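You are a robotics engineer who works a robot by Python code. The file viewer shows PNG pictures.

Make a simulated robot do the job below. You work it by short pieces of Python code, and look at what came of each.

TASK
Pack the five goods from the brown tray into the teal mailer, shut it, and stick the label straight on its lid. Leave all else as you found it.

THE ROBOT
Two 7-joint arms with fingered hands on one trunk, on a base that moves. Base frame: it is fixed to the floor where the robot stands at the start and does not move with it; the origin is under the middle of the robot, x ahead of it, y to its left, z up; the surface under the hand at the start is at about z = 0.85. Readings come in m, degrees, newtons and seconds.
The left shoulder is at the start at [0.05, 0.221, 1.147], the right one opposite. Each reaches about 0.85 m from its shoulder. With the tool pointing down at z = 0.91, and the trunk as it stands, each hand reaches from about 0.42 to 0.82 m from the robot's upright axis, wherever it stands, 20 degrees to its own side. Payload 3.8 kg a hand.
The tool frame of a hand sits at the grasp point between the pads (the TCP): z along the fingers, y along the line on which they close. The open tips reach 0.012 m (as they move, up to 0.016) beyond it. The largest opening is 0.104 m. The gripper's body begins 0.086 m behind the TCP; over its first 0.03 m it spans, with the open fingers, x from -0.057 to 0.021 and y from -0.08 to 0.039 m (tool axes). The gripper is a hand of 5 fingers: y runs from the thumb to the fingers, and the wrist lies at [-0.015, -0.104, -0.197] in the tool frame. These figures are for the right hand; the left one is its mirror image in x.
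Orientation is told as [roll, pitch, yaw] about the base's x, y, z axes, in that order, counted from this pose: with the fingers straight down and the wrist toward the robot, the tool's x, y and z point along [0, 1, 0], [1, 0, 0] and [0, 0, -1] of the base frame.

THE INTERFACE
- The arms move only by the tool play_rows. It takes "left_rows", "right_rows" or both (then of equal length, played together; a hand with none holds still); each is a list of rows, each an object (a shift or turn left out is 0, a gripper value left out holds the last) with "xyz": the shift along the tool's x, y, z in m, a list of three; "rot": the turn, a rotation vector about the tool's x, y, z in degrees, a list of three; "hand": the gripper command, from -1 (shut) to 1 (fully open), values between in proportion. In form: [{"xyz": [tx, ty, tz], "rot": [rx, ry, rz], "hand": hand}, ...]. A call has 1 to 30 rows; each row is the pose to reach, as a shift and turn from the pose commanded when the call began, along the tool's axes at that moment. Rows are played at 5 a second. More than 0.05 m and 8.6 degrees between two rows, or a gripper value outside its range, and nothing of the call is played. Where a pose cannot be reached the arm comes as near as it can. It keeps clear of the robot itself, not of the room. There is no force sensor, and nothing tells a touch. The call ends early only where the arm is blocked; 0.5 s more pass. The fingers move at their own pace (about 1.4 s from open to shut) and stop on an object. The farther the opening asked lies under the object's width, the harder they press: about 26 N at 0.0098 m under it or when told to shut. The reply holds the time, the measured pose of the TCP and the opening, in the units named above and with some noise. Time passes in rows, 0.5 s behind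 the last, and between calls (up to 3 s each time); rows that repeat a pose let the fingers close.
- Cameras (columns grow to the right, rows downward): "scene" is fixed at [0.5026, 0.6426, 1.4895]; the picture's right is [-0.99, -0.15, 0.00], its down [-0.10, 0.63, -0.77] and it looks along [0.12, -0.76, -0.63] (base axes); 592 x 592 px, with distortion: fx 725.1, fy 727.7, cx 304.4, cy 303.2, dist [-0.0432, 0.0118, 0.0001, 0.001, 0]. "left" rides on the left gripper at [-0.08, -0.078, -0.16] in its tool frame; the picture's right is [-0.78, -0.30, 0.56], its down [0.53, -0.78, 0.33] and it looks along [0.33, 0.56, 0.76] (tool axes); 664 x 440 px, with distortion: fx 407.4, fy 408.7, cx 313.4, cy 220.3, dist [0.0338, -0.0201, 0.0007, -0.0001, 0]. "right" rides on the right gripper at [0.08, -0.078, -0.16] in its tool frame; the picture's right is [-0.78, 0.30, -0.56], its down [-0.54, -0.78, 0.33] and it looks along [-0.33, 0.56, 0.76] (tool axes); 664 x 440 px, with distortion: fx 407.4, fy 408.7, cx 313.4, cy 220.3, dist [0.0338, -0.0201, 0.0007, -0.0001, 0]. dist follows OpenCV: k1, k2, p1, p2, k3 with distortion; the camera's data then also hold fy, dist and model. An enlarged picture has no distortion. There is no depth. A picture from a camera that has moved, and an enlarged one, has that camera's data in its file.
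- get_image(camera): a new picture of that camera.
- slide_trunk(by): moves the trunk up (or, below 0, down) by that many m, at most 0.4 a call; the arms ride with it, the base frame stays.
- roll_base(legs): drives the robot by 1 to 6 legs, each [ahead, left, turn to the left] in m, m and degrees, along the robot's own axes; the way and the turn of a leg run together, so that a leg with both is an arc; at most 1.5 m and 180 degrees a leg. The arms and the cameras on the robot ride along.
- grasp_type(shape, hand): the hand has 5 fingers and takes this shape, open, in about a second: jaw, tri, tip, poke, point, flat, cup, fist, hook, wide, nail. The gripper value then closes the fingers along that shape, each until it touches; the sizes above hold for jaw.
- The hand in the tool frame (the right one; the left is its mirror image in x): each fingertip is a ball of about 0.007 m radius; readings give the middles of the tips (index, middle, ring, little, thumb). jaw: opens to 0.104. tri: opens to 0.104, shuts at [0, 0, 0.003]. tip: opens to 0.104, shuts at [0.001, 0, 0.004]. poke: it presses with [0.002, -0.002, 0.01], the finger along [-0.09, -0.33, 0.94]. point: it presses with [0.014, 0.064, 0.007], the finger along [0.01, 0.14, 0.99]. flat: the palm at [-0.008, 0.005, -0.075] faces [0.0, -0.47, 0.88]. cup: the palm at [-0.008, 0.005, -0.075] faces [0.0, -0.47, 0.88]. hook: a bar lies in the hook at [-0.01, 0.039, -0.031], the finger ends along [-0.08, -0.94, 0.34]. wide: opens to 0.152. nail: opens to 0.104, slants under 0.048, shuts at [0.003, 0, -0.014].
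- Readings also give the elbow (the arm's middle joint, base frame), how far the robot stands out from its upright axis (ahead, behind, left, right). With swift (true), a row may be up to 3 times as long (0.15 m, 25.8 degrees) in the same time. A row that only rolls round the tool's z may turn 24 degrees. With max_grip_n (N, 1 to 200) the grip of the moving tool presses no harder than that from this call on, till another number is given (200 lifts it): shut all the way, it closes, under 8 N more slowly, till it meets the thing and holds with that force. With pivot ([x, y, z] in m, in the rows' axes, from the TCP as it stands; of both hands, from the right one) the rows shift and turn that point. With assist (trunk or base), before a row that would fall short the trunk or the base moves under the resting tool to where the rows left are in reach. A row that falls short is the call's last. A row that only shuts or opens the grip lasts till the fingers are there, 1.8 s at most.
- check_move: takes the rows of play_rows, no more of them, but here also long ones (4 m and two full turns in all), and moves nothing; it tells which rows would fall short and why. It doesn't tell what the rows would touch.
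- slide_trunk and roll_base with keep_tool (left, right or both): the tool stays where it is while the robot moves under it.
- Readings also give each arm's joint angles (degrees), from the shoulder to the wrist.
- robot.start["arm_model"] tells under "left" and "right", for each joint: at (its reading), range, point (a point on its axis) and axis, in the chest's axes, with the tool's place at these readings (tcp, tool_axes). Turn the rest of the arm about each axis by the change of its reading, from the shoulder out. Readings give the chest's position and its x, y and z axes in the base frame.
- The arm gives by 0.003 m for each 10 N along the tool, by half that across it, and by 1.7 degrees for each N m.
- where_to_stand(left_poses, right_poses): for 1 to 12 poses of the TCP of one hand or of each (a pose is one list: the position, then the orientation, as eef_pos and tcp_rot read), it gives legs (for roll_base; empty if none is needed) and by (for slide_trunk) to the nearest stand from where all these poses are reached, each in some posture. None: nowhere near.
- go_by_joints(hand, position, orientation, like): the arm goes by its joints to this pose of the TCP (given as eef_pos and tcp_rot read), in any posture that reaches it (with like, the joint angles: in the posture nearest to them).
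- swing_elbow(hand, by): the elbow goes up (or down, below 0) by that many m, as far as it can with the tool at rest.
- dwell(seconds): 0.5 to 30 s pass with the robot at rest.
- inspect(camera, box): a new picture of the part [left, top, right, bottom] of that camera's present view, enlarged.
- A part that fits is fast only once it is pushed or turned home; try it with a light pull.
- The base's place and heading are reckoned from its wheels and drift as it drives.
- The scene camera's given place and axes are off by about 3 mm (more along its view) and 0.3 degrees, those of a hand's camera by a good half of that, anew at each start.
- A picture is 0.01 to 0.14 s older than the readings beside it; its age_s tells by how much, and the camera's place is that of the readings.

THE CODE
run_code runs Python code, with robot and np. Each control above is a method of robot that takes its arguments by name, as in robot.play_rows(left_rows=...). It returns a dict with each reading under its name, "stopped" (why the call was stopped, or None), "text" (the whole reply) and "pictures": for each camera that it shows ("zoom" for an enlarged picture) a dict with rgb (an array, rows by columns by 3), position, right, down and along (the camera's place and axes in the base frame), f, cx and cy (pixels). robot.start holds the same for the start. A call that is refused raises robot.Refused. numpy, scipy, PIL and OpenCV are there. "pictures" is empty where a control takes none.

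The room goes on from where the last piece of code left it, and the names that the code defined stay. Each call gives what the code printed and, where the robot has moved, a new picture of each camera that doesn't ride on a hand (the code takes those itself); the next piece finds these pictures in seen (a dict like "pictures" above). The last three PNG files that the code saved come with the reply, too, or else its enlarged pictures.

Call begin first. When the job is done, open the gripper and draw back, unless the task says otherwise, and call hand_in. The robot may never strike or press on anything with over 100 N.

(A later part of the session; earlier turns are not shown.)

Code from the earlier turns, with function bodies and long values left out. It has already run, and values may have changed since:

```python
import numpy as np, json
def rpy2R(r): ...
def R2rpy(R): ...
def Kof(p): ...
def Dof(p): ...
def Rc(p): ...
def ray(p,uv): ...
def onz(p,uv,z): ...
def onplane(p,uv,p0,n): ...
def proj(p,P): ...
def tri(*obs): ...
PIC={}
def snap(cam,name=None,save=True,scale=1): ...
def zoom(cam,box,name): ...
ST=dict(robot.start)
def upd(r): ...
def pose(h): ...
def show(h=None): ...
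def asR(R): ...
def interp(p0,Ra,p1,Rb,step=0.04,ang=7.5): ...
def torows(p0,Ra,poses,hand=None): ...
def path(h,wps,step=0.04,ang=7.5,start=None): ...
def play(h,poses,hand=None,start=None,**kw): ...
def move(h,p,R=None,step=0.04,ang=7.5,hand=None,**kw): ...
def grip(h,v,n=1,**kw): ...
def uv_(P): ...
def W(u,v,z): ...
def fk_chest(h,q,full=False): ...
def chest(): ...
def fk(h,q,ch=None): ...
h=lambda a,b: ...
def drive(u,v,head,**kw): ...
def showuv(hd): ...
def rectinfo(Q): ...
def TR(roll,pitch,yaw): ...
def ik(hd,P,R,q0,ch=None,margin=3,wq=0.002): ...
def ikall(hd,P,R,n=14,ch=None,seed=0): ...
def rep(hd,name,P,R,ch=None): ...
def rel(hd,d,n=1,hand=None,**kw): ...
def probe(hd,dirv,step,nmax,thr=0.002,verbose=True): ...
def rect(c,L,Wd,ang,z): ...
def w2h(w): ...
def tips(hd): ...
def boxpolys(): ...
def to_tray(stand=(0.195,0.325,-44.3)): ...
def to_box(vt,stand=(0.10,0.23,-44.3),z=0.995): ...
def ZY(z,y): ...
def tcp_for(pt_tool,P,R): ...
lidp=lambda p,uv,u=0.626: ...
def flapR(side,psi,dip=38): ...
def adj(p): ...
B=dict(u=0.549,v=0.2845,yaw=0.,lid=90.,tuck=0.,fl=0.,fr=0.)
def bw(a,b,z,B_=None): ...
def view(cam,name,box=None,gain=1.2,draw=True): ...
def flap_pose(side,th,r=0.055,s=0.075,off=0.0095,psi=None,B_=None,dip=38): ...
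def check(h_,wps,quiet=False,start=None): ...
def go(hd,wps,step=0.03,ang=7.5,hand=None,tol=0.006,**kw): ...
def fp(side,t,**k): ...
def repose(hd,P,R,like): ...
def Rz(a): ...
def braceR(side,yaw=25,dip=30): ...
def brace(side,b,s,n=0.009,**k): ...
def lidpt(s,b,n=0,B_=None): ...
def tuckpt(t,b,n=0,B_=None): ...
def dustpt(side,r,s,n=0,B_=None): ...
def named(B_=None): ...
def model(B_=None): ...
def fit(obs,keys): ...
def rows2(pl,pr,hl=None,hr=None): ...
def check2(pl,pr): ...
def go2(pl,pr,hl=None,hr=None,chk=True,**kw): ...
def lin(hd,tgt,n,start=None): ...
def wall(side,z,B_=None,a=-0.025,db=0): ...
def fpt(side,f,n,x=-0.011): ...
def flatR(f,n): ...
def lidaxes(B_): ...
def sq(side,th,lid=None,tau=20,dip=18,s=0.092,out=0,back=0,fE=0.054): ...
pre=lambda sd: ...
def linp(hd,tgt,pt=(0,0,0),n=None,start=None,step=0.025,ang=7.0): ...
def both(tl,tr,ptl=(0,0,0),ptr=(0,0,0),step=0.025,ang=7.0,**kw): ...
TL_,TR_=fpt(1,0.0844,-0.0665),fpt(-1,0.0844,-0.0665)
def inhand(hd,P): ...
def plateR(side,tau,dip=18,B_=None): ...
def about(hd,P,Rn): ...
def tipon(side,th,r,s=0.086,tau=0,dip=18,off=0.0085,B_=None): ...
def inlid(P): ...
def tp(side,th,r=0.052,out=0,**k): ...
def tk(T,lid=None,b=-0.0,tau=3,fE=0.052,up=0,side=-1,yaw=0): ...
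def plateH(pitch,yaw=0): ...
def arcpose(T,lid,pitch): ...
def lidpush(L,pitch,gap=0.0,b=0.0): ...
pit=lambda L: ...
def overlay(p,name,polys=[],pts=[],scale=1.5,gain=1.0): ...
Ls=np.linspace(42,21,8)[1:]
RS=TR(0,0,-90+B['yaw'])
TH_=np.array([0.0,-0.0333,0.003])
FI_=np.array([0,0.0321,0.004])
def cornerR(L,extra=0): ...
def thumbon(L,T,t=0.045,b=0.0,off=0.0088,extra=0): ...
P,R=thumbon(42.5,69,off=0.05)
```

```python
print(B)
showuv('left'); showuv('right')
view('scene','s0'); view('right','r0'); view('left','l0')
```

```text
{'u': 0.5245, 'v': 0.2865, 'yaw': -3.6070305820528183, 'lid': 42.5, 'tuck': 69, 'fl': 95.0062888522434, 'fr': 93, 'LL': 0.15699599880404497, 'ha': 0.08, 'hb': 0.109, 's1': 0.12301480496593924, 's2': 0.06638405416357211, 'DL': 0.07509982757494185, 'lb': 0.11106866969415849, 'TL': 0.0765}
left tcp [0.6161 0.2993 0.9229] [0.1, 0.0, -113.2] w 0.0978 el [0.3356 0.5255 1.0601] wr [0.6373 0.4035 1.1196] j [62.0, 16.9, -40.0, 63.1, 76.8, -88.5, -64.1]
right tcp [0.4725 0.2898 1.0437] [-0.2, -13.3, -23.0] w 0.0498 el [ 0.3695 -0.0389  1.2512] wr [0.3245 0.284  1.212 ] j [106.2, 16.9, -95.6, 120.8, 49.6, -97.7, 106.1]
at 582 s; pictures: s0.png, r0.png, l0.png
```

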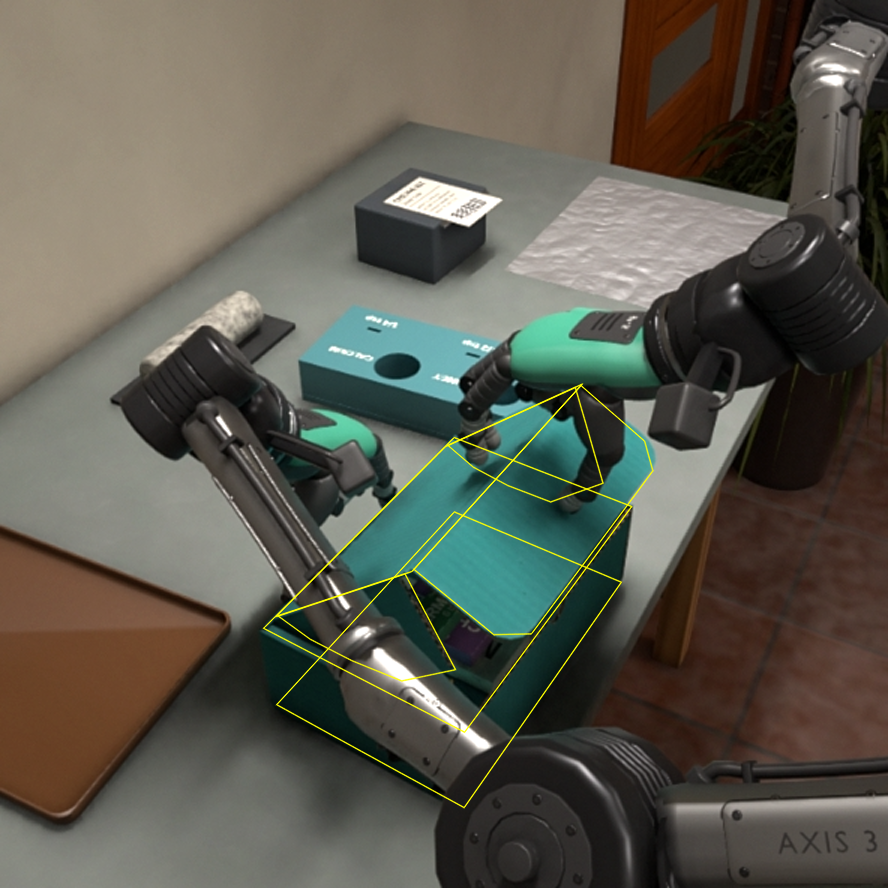

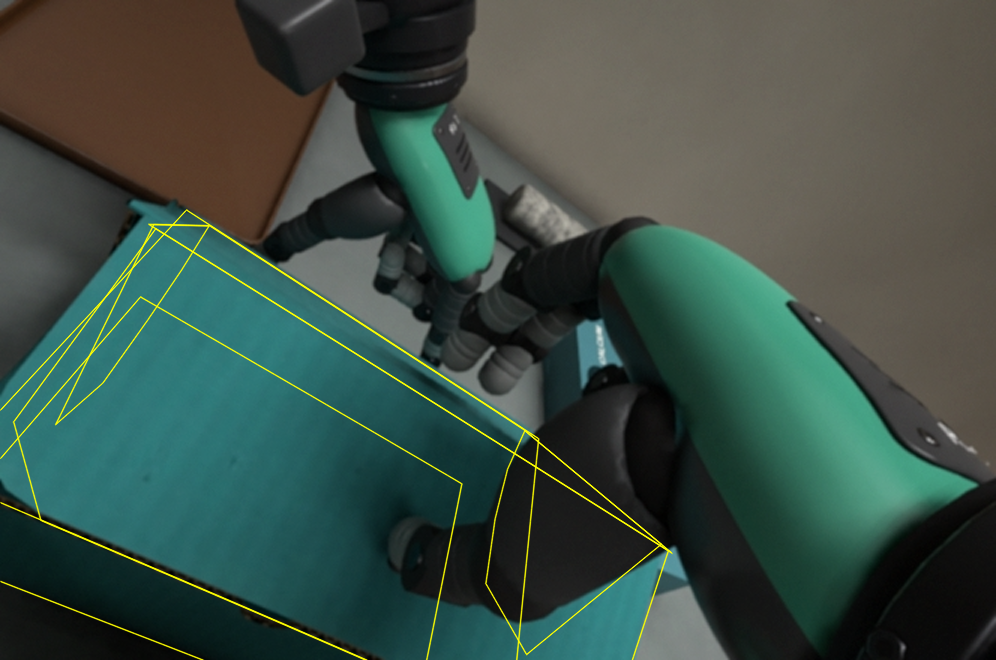

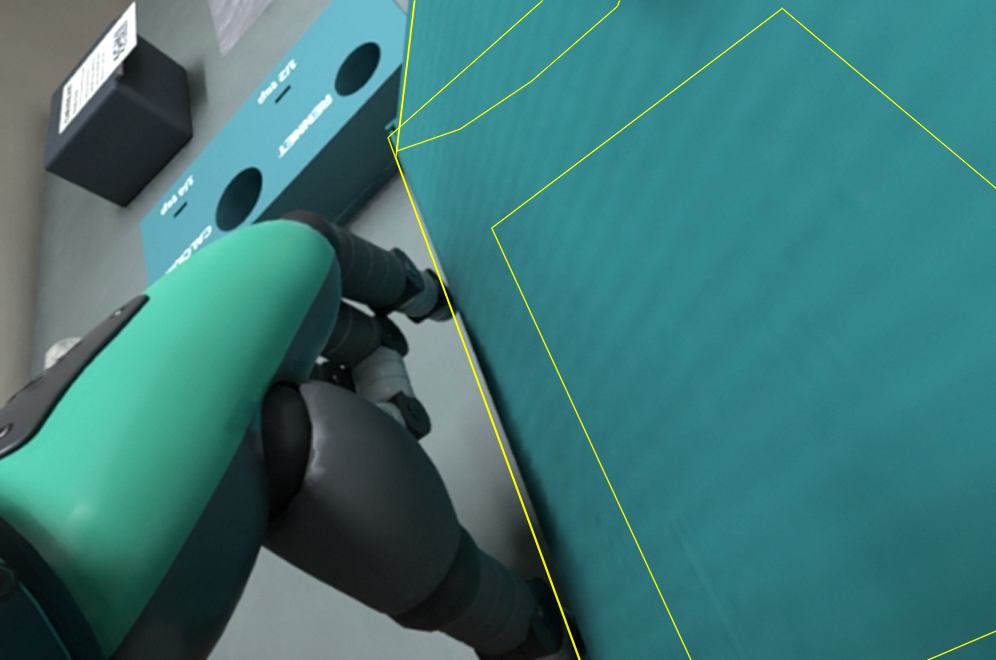

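```python
print(TH_,FI_)
def geo(L,T):
    B_=dict(B); B_.update(lid=L,tuck=T)
    t=uv_(tuckpt(B['TL'],0,0,B_)); e=uv_(lidpt(B['LL'],0,0,B_)); f=uv_(bw(-0.08,0,0.9325))
    return np.round([t[0]-f[0],t[2]-f[2],e[0]-f[0],e[2]-f[2]],4)
for L in (42.5,38,33,28,23,15,5,0):
    print(L,[geo(L,T).tolist() for T in (100,106,112)])
go('right',[thumbon(42.5,69,off=0.012),thumbon(42.5,75),thumbon(42.5,82),thumbon(42.5,89),thumbon(42.5,95)],step=0.005,ang=3,tol=0.01)
B['tuck']=95
showuv('right')
view('scene','s0'); view('right','r0'); view('left','l0')
```

```text
[ 0.     -0.0333  0.003 ] [0.     0.0321 0.004 ]
42.5 [[0.0031, 0.041, 0.0442, 0.1056], [0.0101, 0.0371, 0.0442, 0.1056], [0.0174, 0.0339, 0.0442, 0.1056]]
38 [[0.0004, 0.0286, 0.0362, 0.0962], [0.0076, 0.0252, 0.0362, 0.0962], [0.0152, 0.0226, 0.0362, 0.0962]]
33 [[-0.0016, 0.0146, 0.0283, 0.085], [0.006, 0.0118, 0.0283, 0.085], [0.0137, 0.0099, 0.0283, 0.085]]
28 [[-0.0023, 0.0004, 0.0213, 0.0732], [0.0055, -0.0016, 0.0213, 0.0732], [0.0134, -0.0029, 0.0213, 0.0732]]
23 [[-0.0017, -0.0137, 0.0155, 0.0608], [0.0061, -0.0151, 0.0155, 0.0608], [0.0141, -0.0156, 0.0155, 0.0608]]
15 [[0.0017, -0.0361, 0.0083, 0.0401], [0.0097, -0.0364, 0.0083, 0.0401], [0.0176, -0.0358, 0.0083, 0.0401]]
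5 [[0.0102, -0.063, 0.0036, 0.0132], [0.0182, -0.0619, 0.0036, 0.0132], [0.0259, -0.06, 0.0036, 0.0132]]
0 [[0.0163, -0.0758, 0.003, -0.0005], [0.024, -0.074, 0.003, -0.0005], [0.0316, -0.0714, 0.003, -0.0005]]
right tcp [0.4841 0.2883 1.0186] [0.1, -13.4, -23.3] w 0.0507 el [ 0.371  -0.0409  1.2378] wr [0.3359 0.2842 1.1875] j [103.8, 17.0, -98.4, 119.1, 45.9, -95.2, 106.5]
at 588 s; pictures: scene, s0.png, r0.png, l0.png
```

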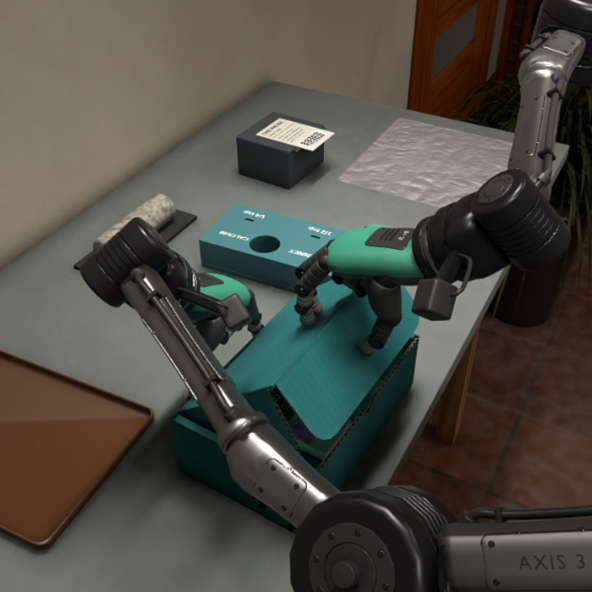

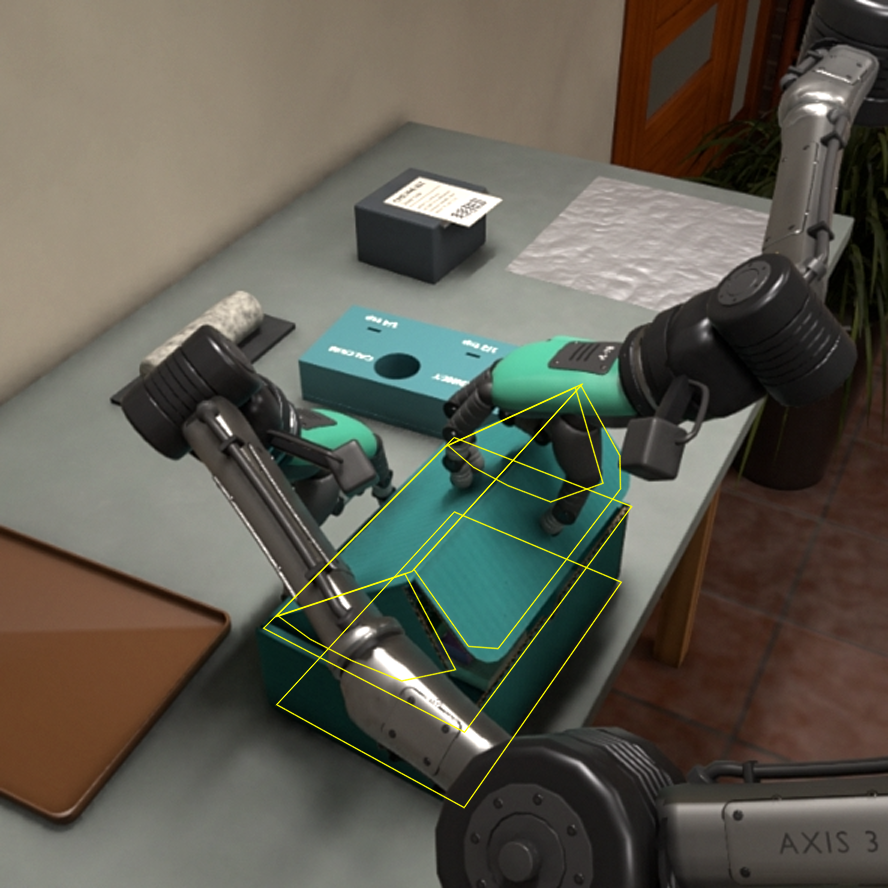

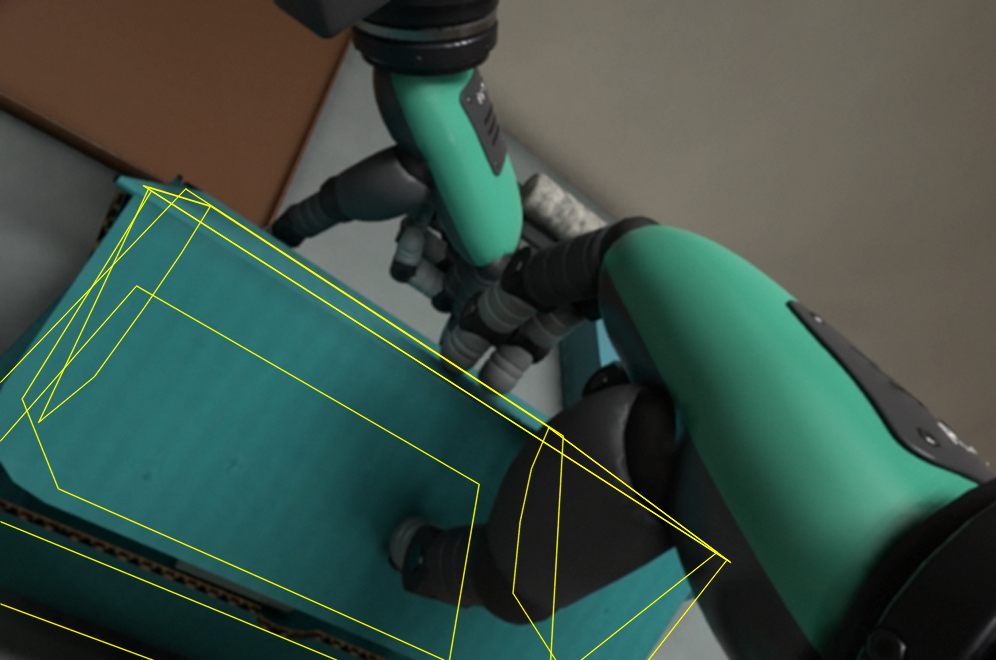

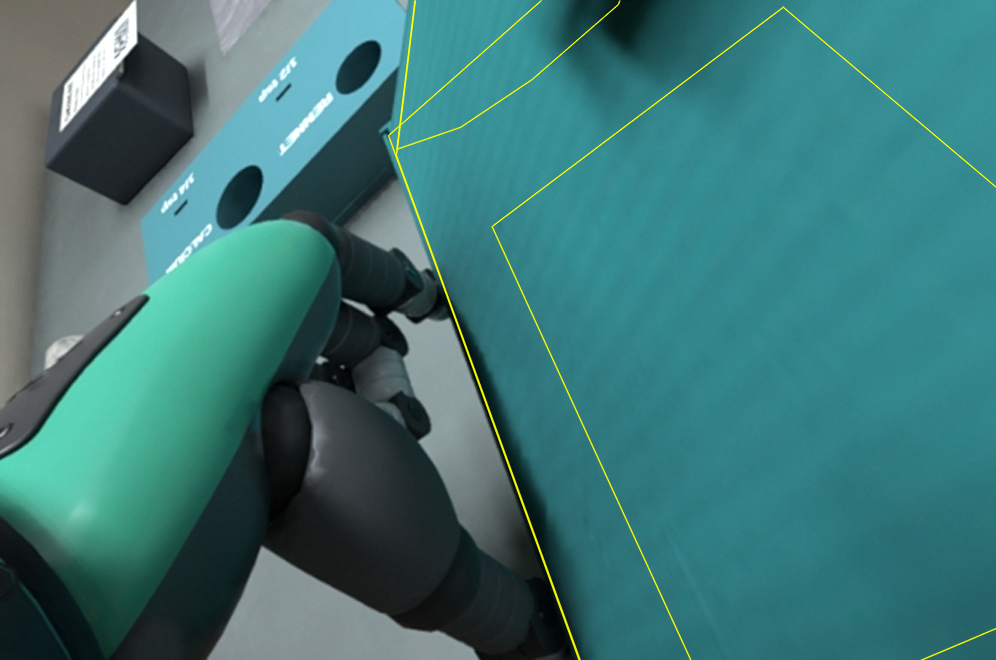

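```python
view('scene','s0',box=[230,270,450,490],gain=1.6); view('right','r0',box=[0,100,400,440],gain=1.8,draw=False)
print(PIC['s0']['rgb'].shape,PIC['r0']['rgb'].shape)
```

```text
(592, 592, 3) (441, 664, 3)
at 588 s; pictures: s0.png, r0.png
```

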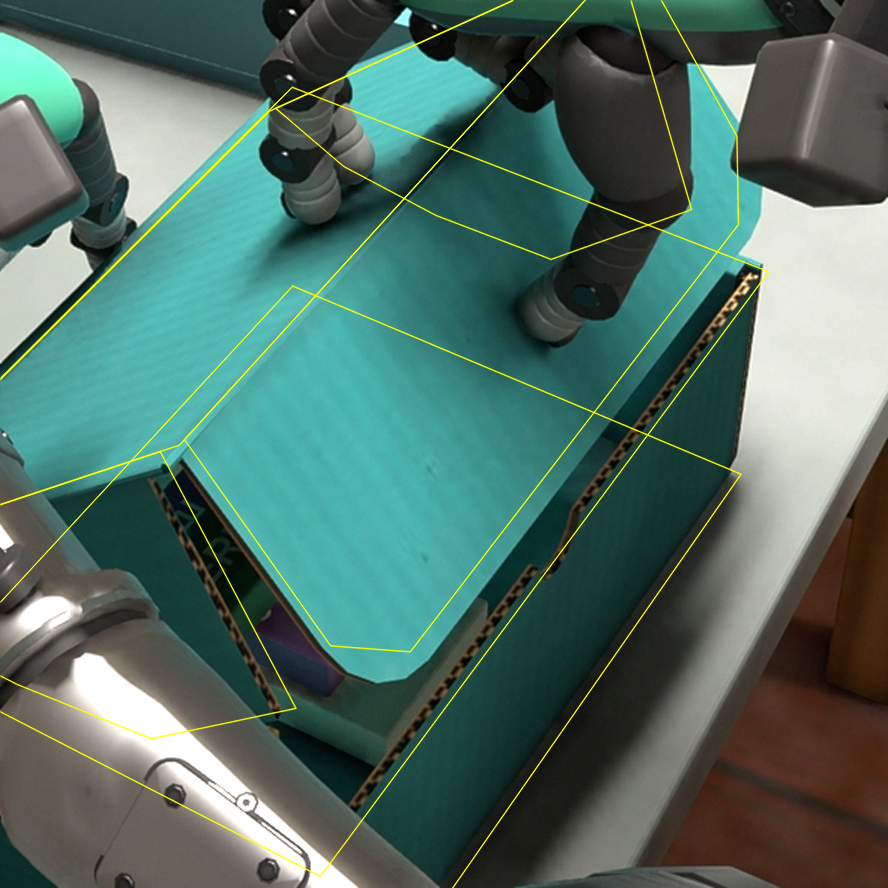

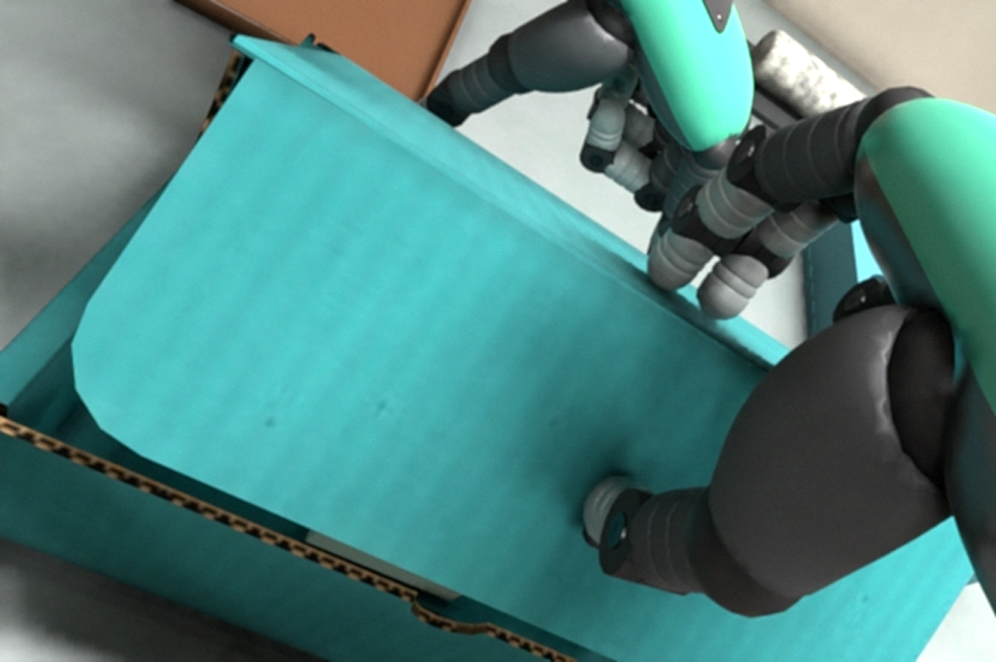

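```python
s,r=PIC['s0'],PIC['r0']
fit([(s,'lidL',h(166,470)),(s,'t2L',h(412,672)),(s,'t1L',h(342,672)),(s,'FRt',h(761,266)),(s,'FRb',h(735,460)),(r,'lidL',h(235,40)),(r,'t1L',h(90,303)),(r,'t2L',h(140,455))],['u','yaw','lid','tuck'])
print(geo(B['lid'],B['tuck']))
overlay(adj(s),'s0',model(),scale=1.5,gain=1.4); overlay(adj(r),'r0',model(),scale=1.5,gain=1.4)
p,R=pose('right'); print(uv_(p+R@TH_),uv_(p+R@FI_), uv_(tuckpt(0.045,0,-0.0088)))
```

```text
{'u': 0.5288, 'v': 0.2865, 'yaw': -4.4559, 'lid': 40.0198, 'fl': 95.0063, 'fr': 93, 'tuck': 89.4225} res mm [0.7 1.3 3.5 1.6 4.2 2.4 5.2 1.5]
[-0.01    0.0424  0.0396  0.1005]
[0.4525 0.2904 1.008 ] [0.5162 0.2862 1.0221] [0.4528 0.2924 1.0045]
at 588 s; pictures: s0.png, r0.png
```

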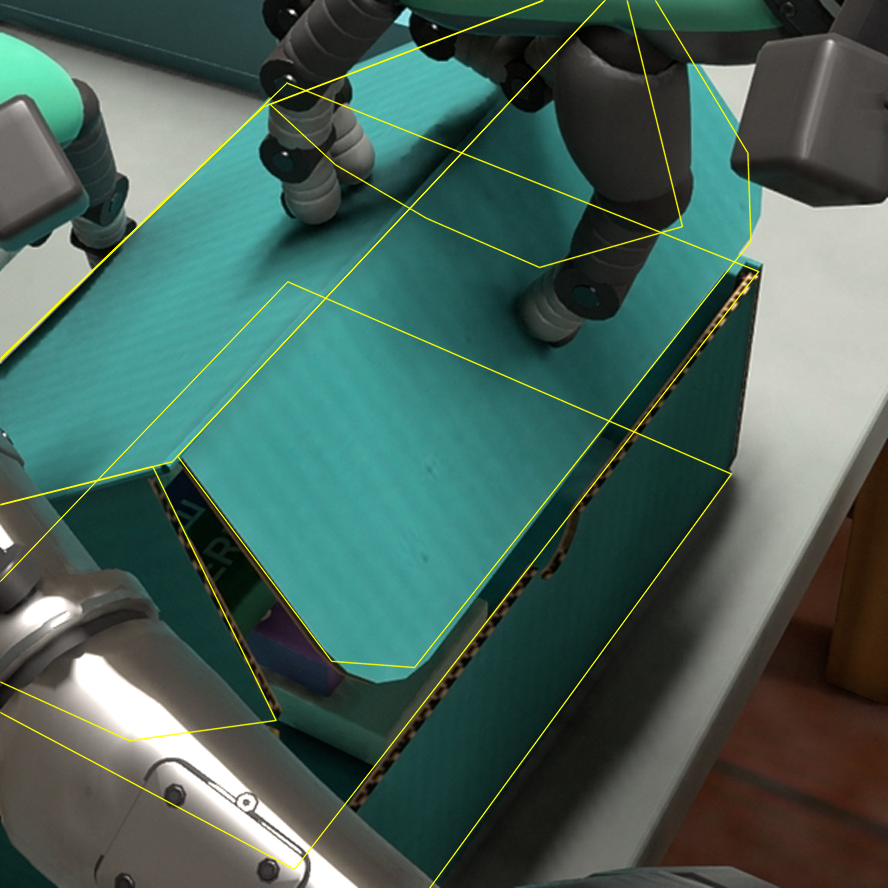

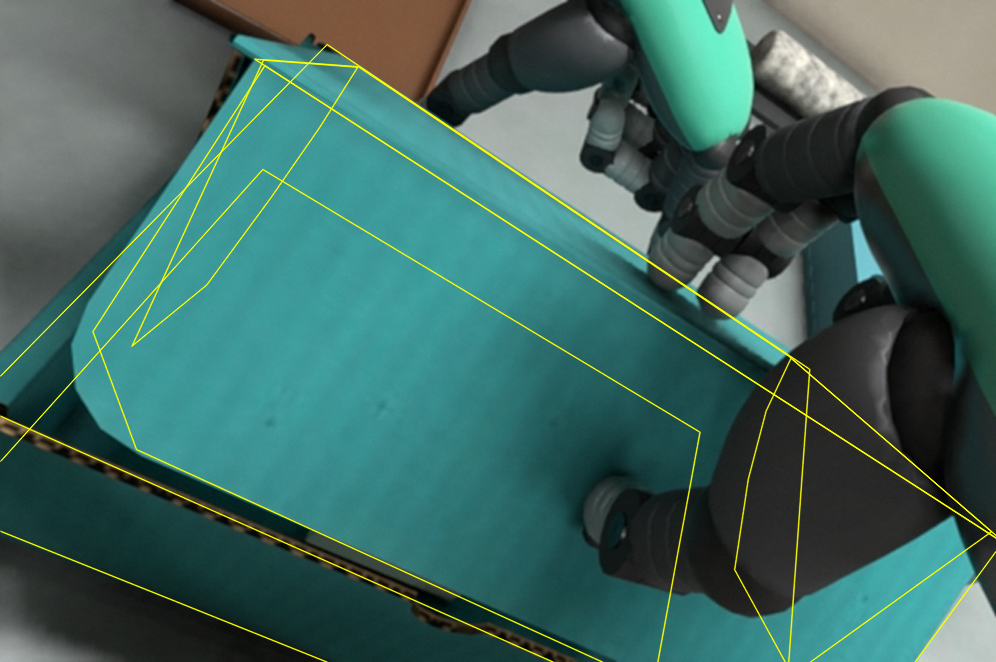

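```python
fit([(s,'lidL',h(166,470)),(s,'t2L',h(412,672)),(s,'t1L',h(342,672)),(s,'FRt',h(761,266)),(s,'FRb',h(735,460)),(r,'lidL',h(235,40)),(r,'t1L',h(90,303)),(r,'t2L',h(140,455)),(r,'BLt',h(310,36))],['u','v','yaw','lid','tuck'])
def lidfrom(P,rad=0.0088):
    q=uv_(P)-uv_(bw(B['ha'],0,0.932)); c,s_=np.cos(np.radians(B['yaw'])),np.sin(np.radians(B['yaw'])); a=q[0]*c+q[1]*s_
    d=np.hypot(a,q[2]); return np.degrees(np.arctan2(q[2],-a)-np.arcsin(rad/d)),d
for L,T in [(40,90),(40,100),(40,110),(42,110),(33,110),(23,110)]:
    P,R=thumbon(L,T); print(L,T,np.round(uv_(P+R@TH_),4),np.round(lidfrom(P+R@FI_),3))
p,R=pose('right'); print(lidfrom(p+R@FI_))
```

```text
{'u': 0.5274, 'v': 0.2887, 'yaw': -3.4236, 'lid': 40.9867, 'fl': 95.0063, 'fr': 93, 'tuck': 91.755} res mm [0.9 1.4 3.4 2.3 4.7 1.  4.9 2.  2.6]
40 90 [0.4516 0.2932 1.0041] [39.907  0.129]
40 100 [0.4571 0.2929 0.9983] [39.499  0.121]
40 110 [0.4636 0.2925 0.9936] [39.743  0.113]
42 110 [0.4658 0.2923 0.9986] [41.743  0.113]
33 110 [0.4571 0.2929 0.9756] [32.743  0.113]
23 110 [0.4518 0.2932 0.9489] [22.743  0.113]
(np.float64(40.78973207066446), np.float64(0.12809590930484793))
at 588 s; pictures: none, as the robot has not moved
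```

```python
B['u']=0.5285
go('right',[thumbon(41,T) for T in (95,100,105,110)],step=0.004,ang=3,tol=0.01)
B.update(lid=41,tuck=110)
showuv('right'); showuv('left')
view('scene','s0',box=[230,270,450,490],gain=1.4); view('right','r0',box=[0,100,400,440],gain=1.6)
```

```text
right tcp [0.4988 0.291  1.0084] [0.1, -14.8, -23.2] w 0.0502 el [ 0.3716 -0.0344  1.2322] wr [0.3451 0.2866 1.1744] j [102.8, 16.4, -100.0, 117.1, 43.0, -93.8, 106.3]
left tcp [0.6166 0.3008 0.9215] [0.2, -0.1, -113.1] w 0.098 el [0.3352 0.5247 1.0598] wr [0.6366 0.4046 1.1202] j [62.0, 16.8, -39.9, 63.0, 76.7, -88.5, -64.0]
at 591 s; pictures: scene, s0.png, r0.png
```

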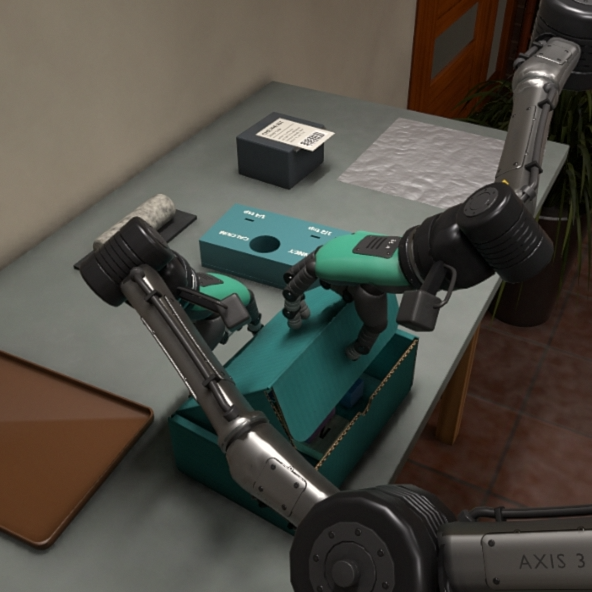

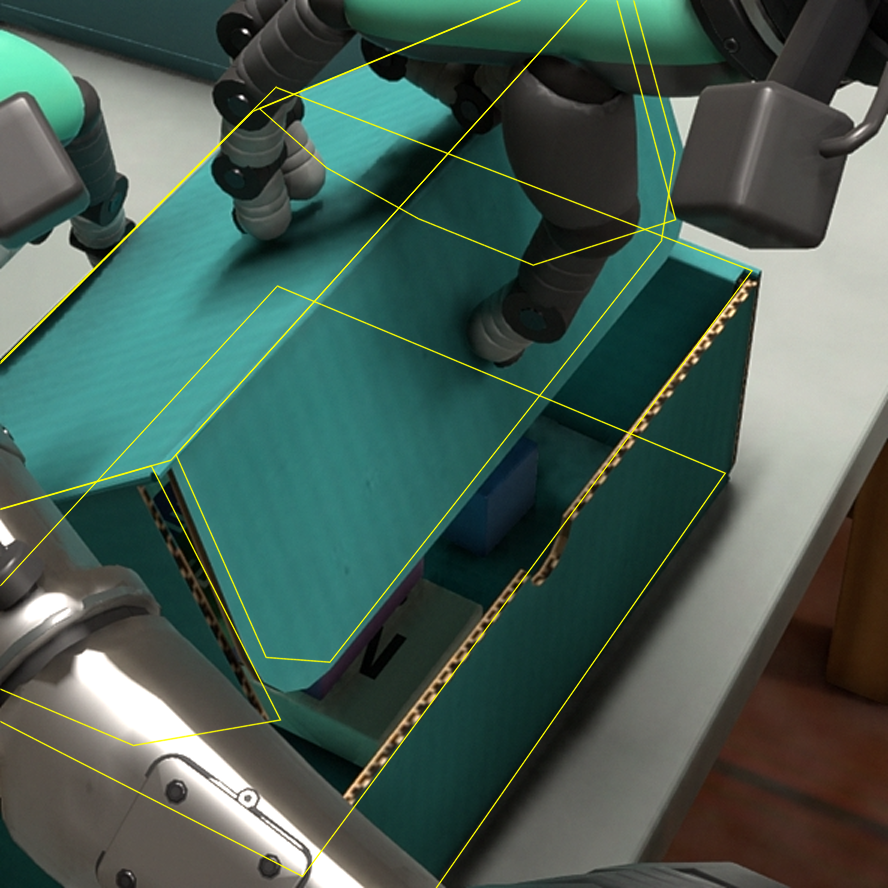

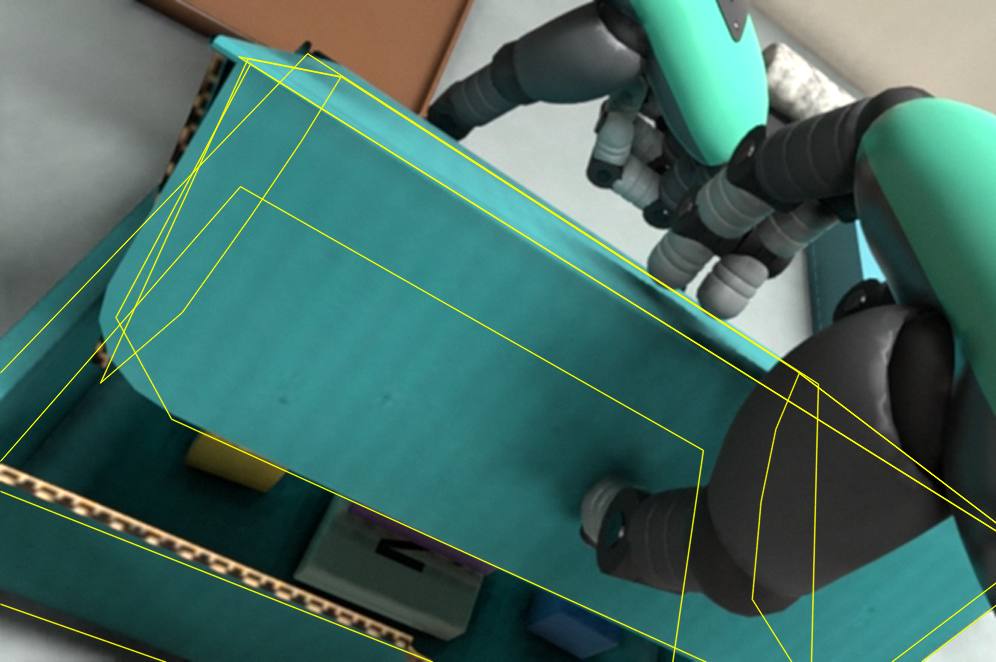

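```python
go('right',[thumbon(L,110) for L in (39,37,35,33)],step=0.004,ang=3,tol=0.01)
B.update(lid=33,tuck=110)
showuv('right')
view('scene','s0',box=[230,270,450,490],gain=1.4); view('right','r0',box=[0,100,400,440],gain=1.6)
```

```text
right tcp [0.4876 0.2917 0.9913] [0.1, -23.3, -23.0] w 0.0501 el [ 0.3735 -0.0266  1.2218] wr [0.3122 0.287  1.1324] j [101.4, 13.8, -106.0, 121.0, 32.0, -98.5, 113.7]
at 597 s; pictures: scene, s0.png, r0.png
```

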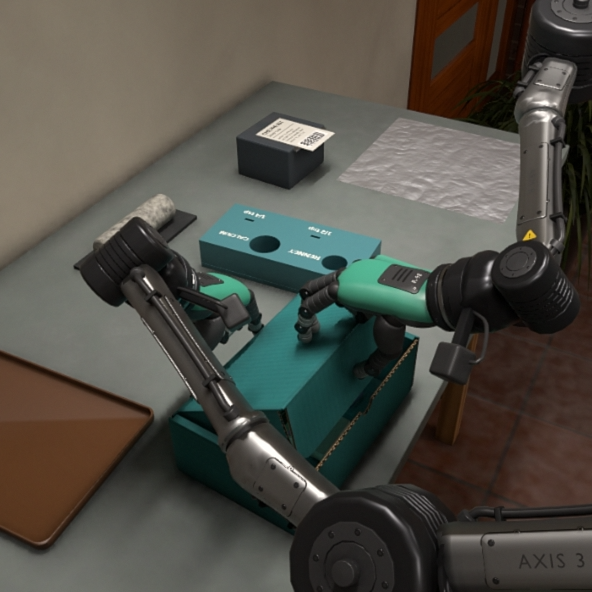

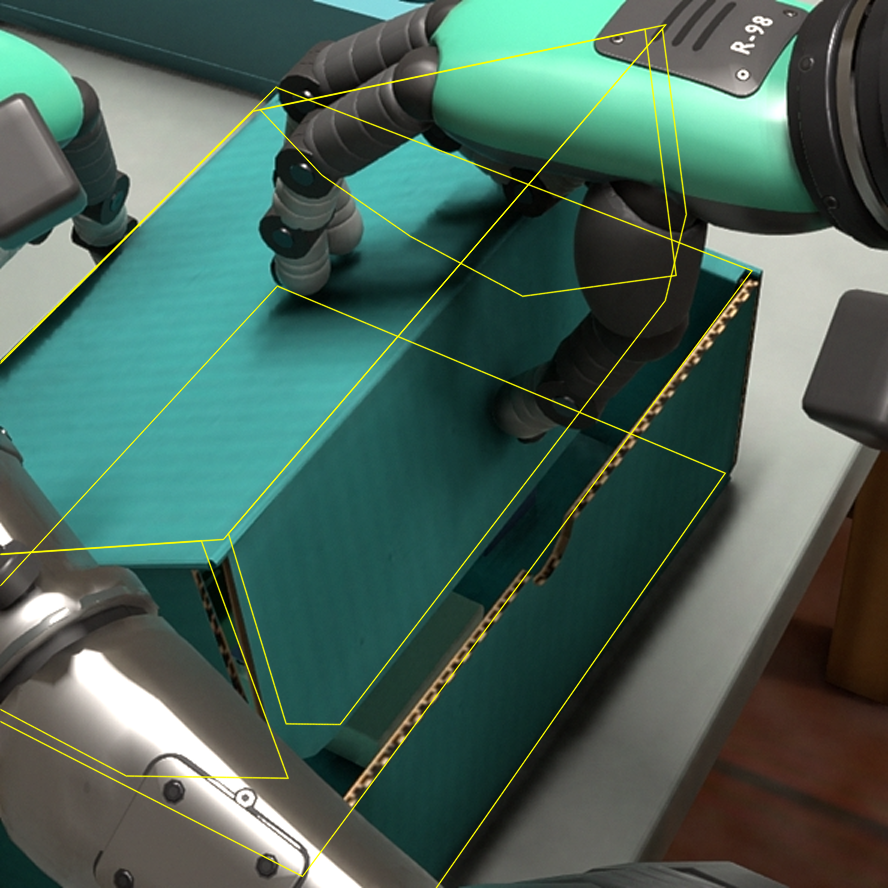

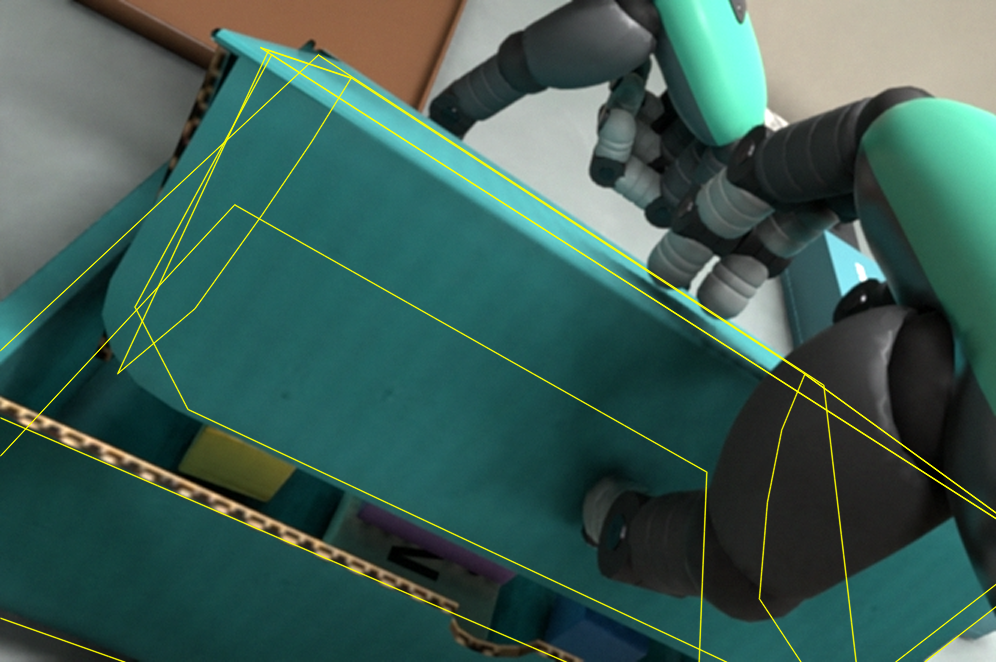

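```python
go('right',[thumbon(L,T) for L,T in ((31,109.5),(29,109),(27,108.5),(25.5,108),(24,107.5))],step=0.004,ang=3,tol=0.01)
B.update(lid=24,tuck=107.5)
showuv('right'); print(np.round([uv_(np.array(t)) for t in tips('right')],4))
view('scene','s0',box=[230,270,450,490],gain=1.4); view('right','r0',box=[0,100,400,440],gain=1.6)
```

```text
right tcp [0.4783 0.2926 0.9716] [-0.1, -32.1, -22.8] w 0.0501 el [ 0.3768 -0.0037  1.2095] wr [0.2846 0.2881 1.0843] j [99.7, 9.0, -113.6, 121.8, 21.7, -104.8, 120.8]
[[0.5077 0.2995 0.9852]
 [0.5074 0.2817 0.9847]
 [0.4413 0.27   1.0141]
 [0.4369 0.2586 1.0201]
 [0.4518 0.2943 0.9513]]
at 602 s; pictures: scene, s0.png, r0.png
```

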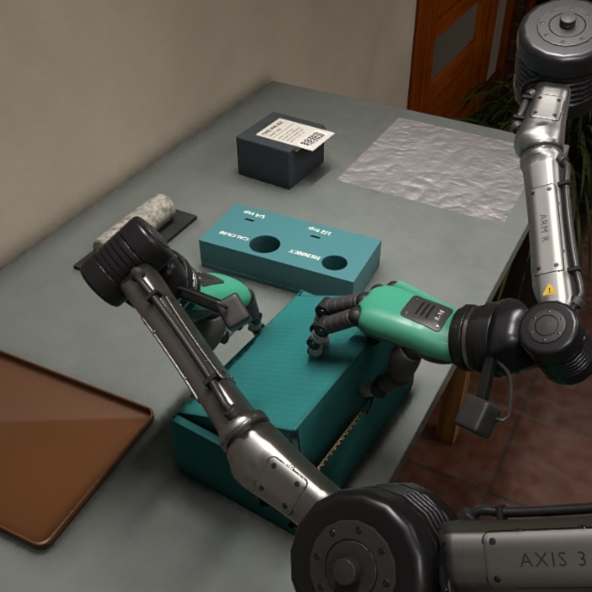

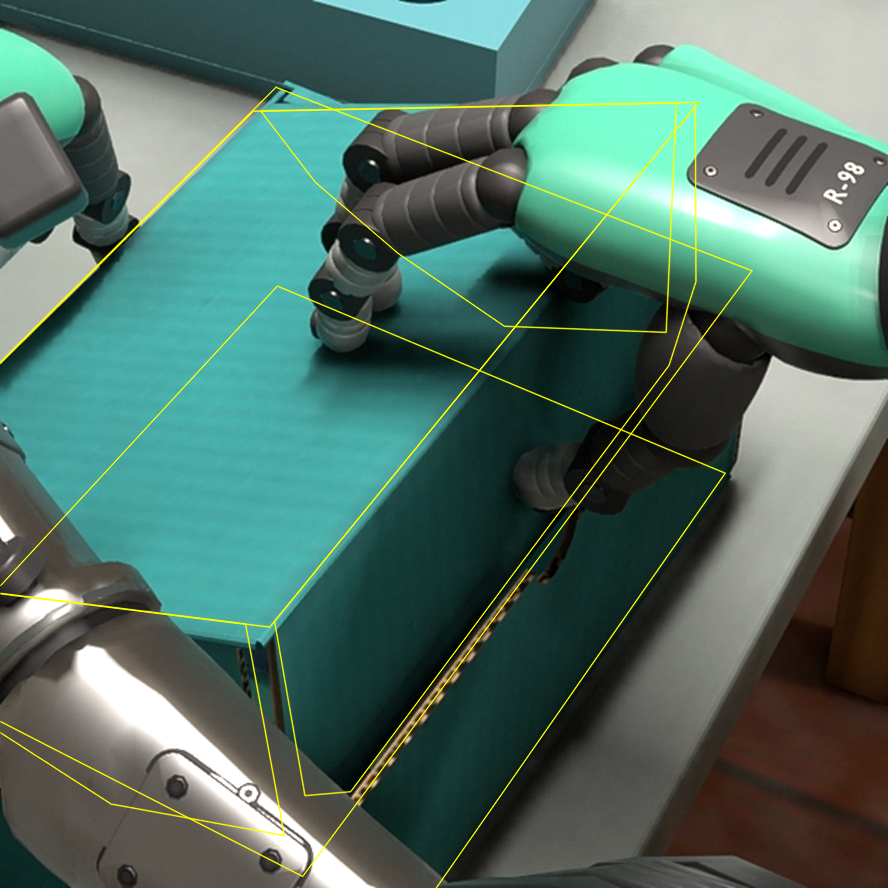

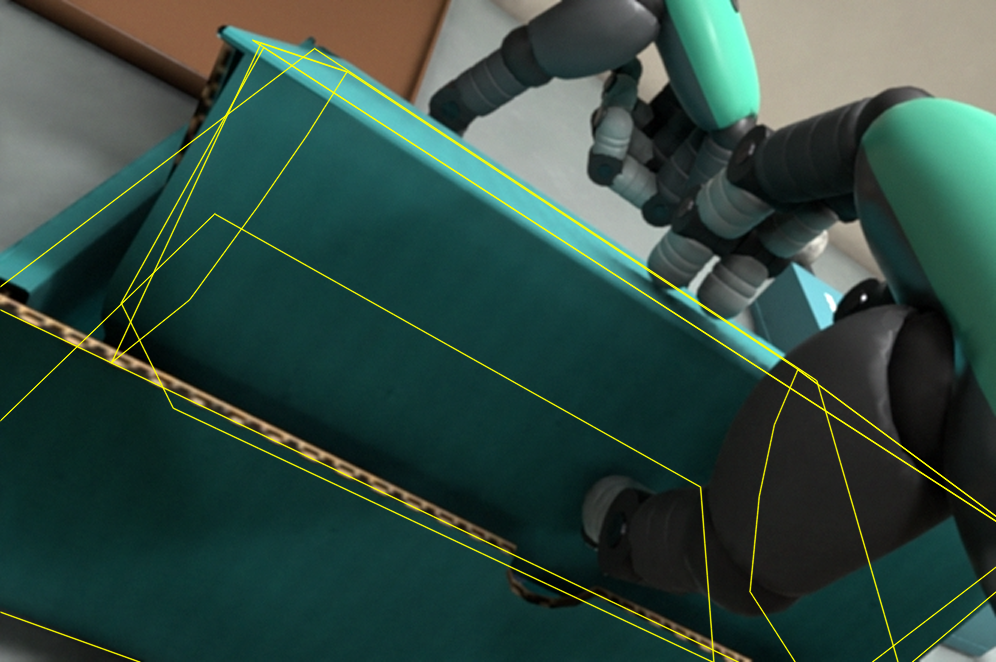

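```python
def fingon(L,pitch,d=0.113,off=0.0088,b=0.0):
    B_=dict(B); B_['lid']=L; R=TR(0,pitch,B['yaw']); return lidpt(d,b,-off,B_)-R@FI_,R
p,R=pose('right'); print(lidfrom(p+R@FI_), np.round(uv_(p+R@FI_),4), np.round(uv_(fingon(24,-32)[0]+fingon(24,-32)[1]@FI_),4), R2rpy(fingon(24,-32)[1]))
wps=[fingon(23.7,-29,d=0.1115),fingon(23.3,-26,d=0.1115),fingon(23,-22,d=0.1115),fingon(22.5,-18,d=0.1115),fingon(22,-14,d=0.1115),fingon(21.5,-10,d=0.1115)]
for P,R in wps: print(np.round(uv_(P+R@TH_),4))
go('right',wps,step=0.004,ang=2.5,tol=0.01)
B.update(lid=21.5,tuck=103)
showuv('right')
view('scene','s0',box=[230,270,450,490],gain=1.4); view('right','r0',box=[0,100,400,440],gain=1.6)
```

```text
(np.float64(23.372262150643742), np.float64(0.114256900193063)) [0.5075 0.2909 0.9853] [0.5089 0.2898 0.986 ] [  2.1371 -31.9361 -23.5352]
[0.4524 0.2937 0.9541]
[0.4505 0.2937 0.9565]
[0.4484 0.2937 0.9601]
[0.4465 0.2937 0.9636]
[0.4449 0.2938 0.9671]
[0.4436 0.2938 0.9707]
right tcp [0.476  0.2902 0.98  ] [0.5, -10.2, -22.9] w 0.0498 el [ 0.3718 -0.0405  1.2161] wr [0.3389 0.2821 1.1559] j [99.3, 17.0, -100.7, 118.6, 43.7, -93.0, 107.6]
at 607 s; pictures: scene, s0.png, r0.png
```

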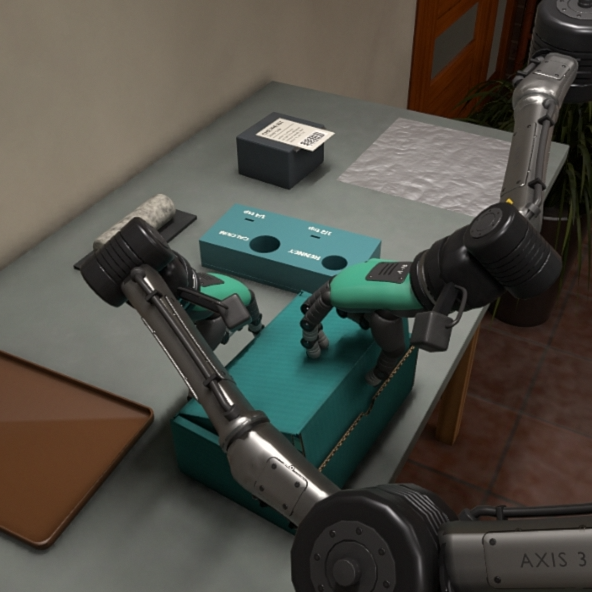

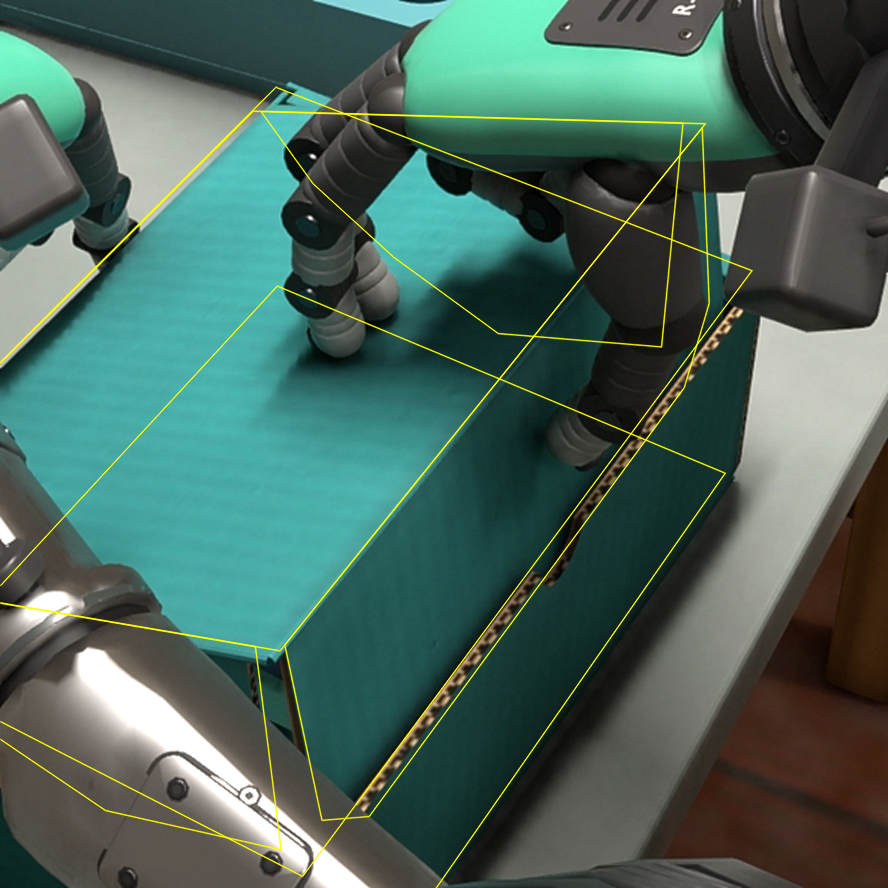

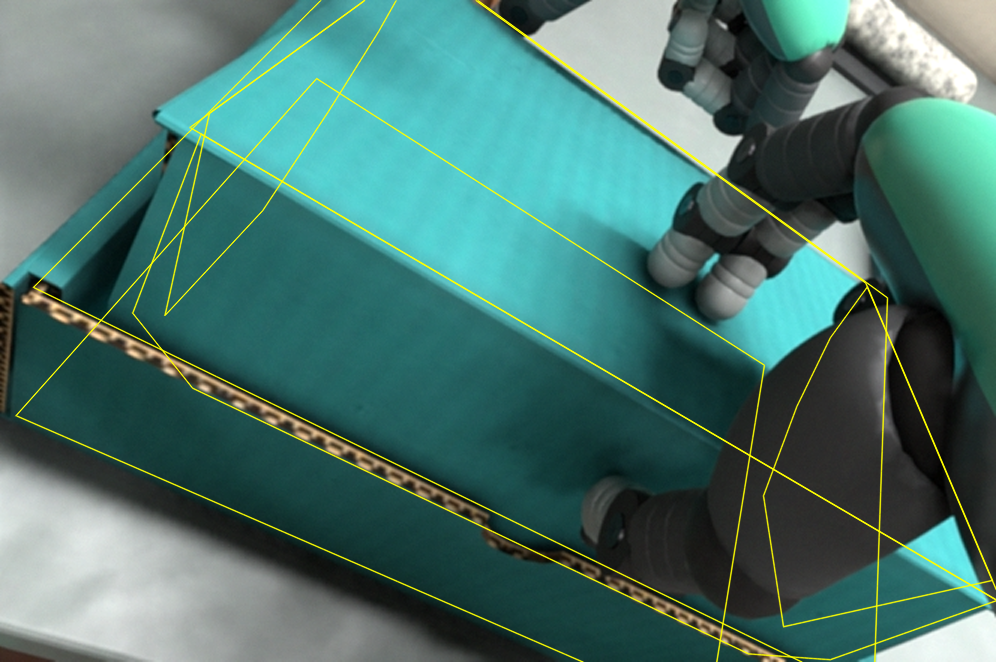

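```python
wps=[fingon(L,pi,d=0.113) for L,pi in ((20.5,-5),(19.5,0),(18,3),(16,4),(14,4),(12,4),(10.5,4),(9,4))]
for P,R in wps: print(np.round(uv_(P+R@TH_),4),np.round(uv_(P+R@FI_),4))
go('right',wps,step=0.004,ang=2.5,tol=0.01)
B.update(lid=9,tuck=96)
showuv('right'); p,R=pose('right'); print(np.round((p-wps[-1][0])*1000,1))
view('scene','s0',box=[230,270,450,490],gain=1.4); view('right','r0',box=[0,100,400,440],gain=1.4)
```

```text
[0.4407 0.2939 0.9751] [0.5058 0.29   0.9798]
[0.4397 0.294  0.979 ] [0.505  0.2901 0.978 ]
[0.4387 0.294  0.9797] [0.5038 0.2901 0.9753]
[0.4373 0.2941 0.9772] [0.5023 0.2902 0.9716]
[0.436  0.2942 0.9734] [0.501  0.2903 0.9679]
[0.4348 0.2943 0.9697] [0.4999 0.2904 0.9641]
[0.434  0.2943 0.9668] [0.499  0.2904 0.9612]
[0.4333 0.2944 0.9639] [0.4983 0.2905 0.9584]
right tcp [0.4653 0.293  0.9648] [-0.2, 4.6, -22.9] w 0.0499 el [ 0.3707 -0.0468  1.2033] wr [0.3759 0.2834 1.17  ] j [96.3, 17.8, -96.2, 112.1, 56.7, -89.2, 99.3]
[-1.1  1.1  0.2]
at 611 s; pictures: scene, s0.png, r0.png
```

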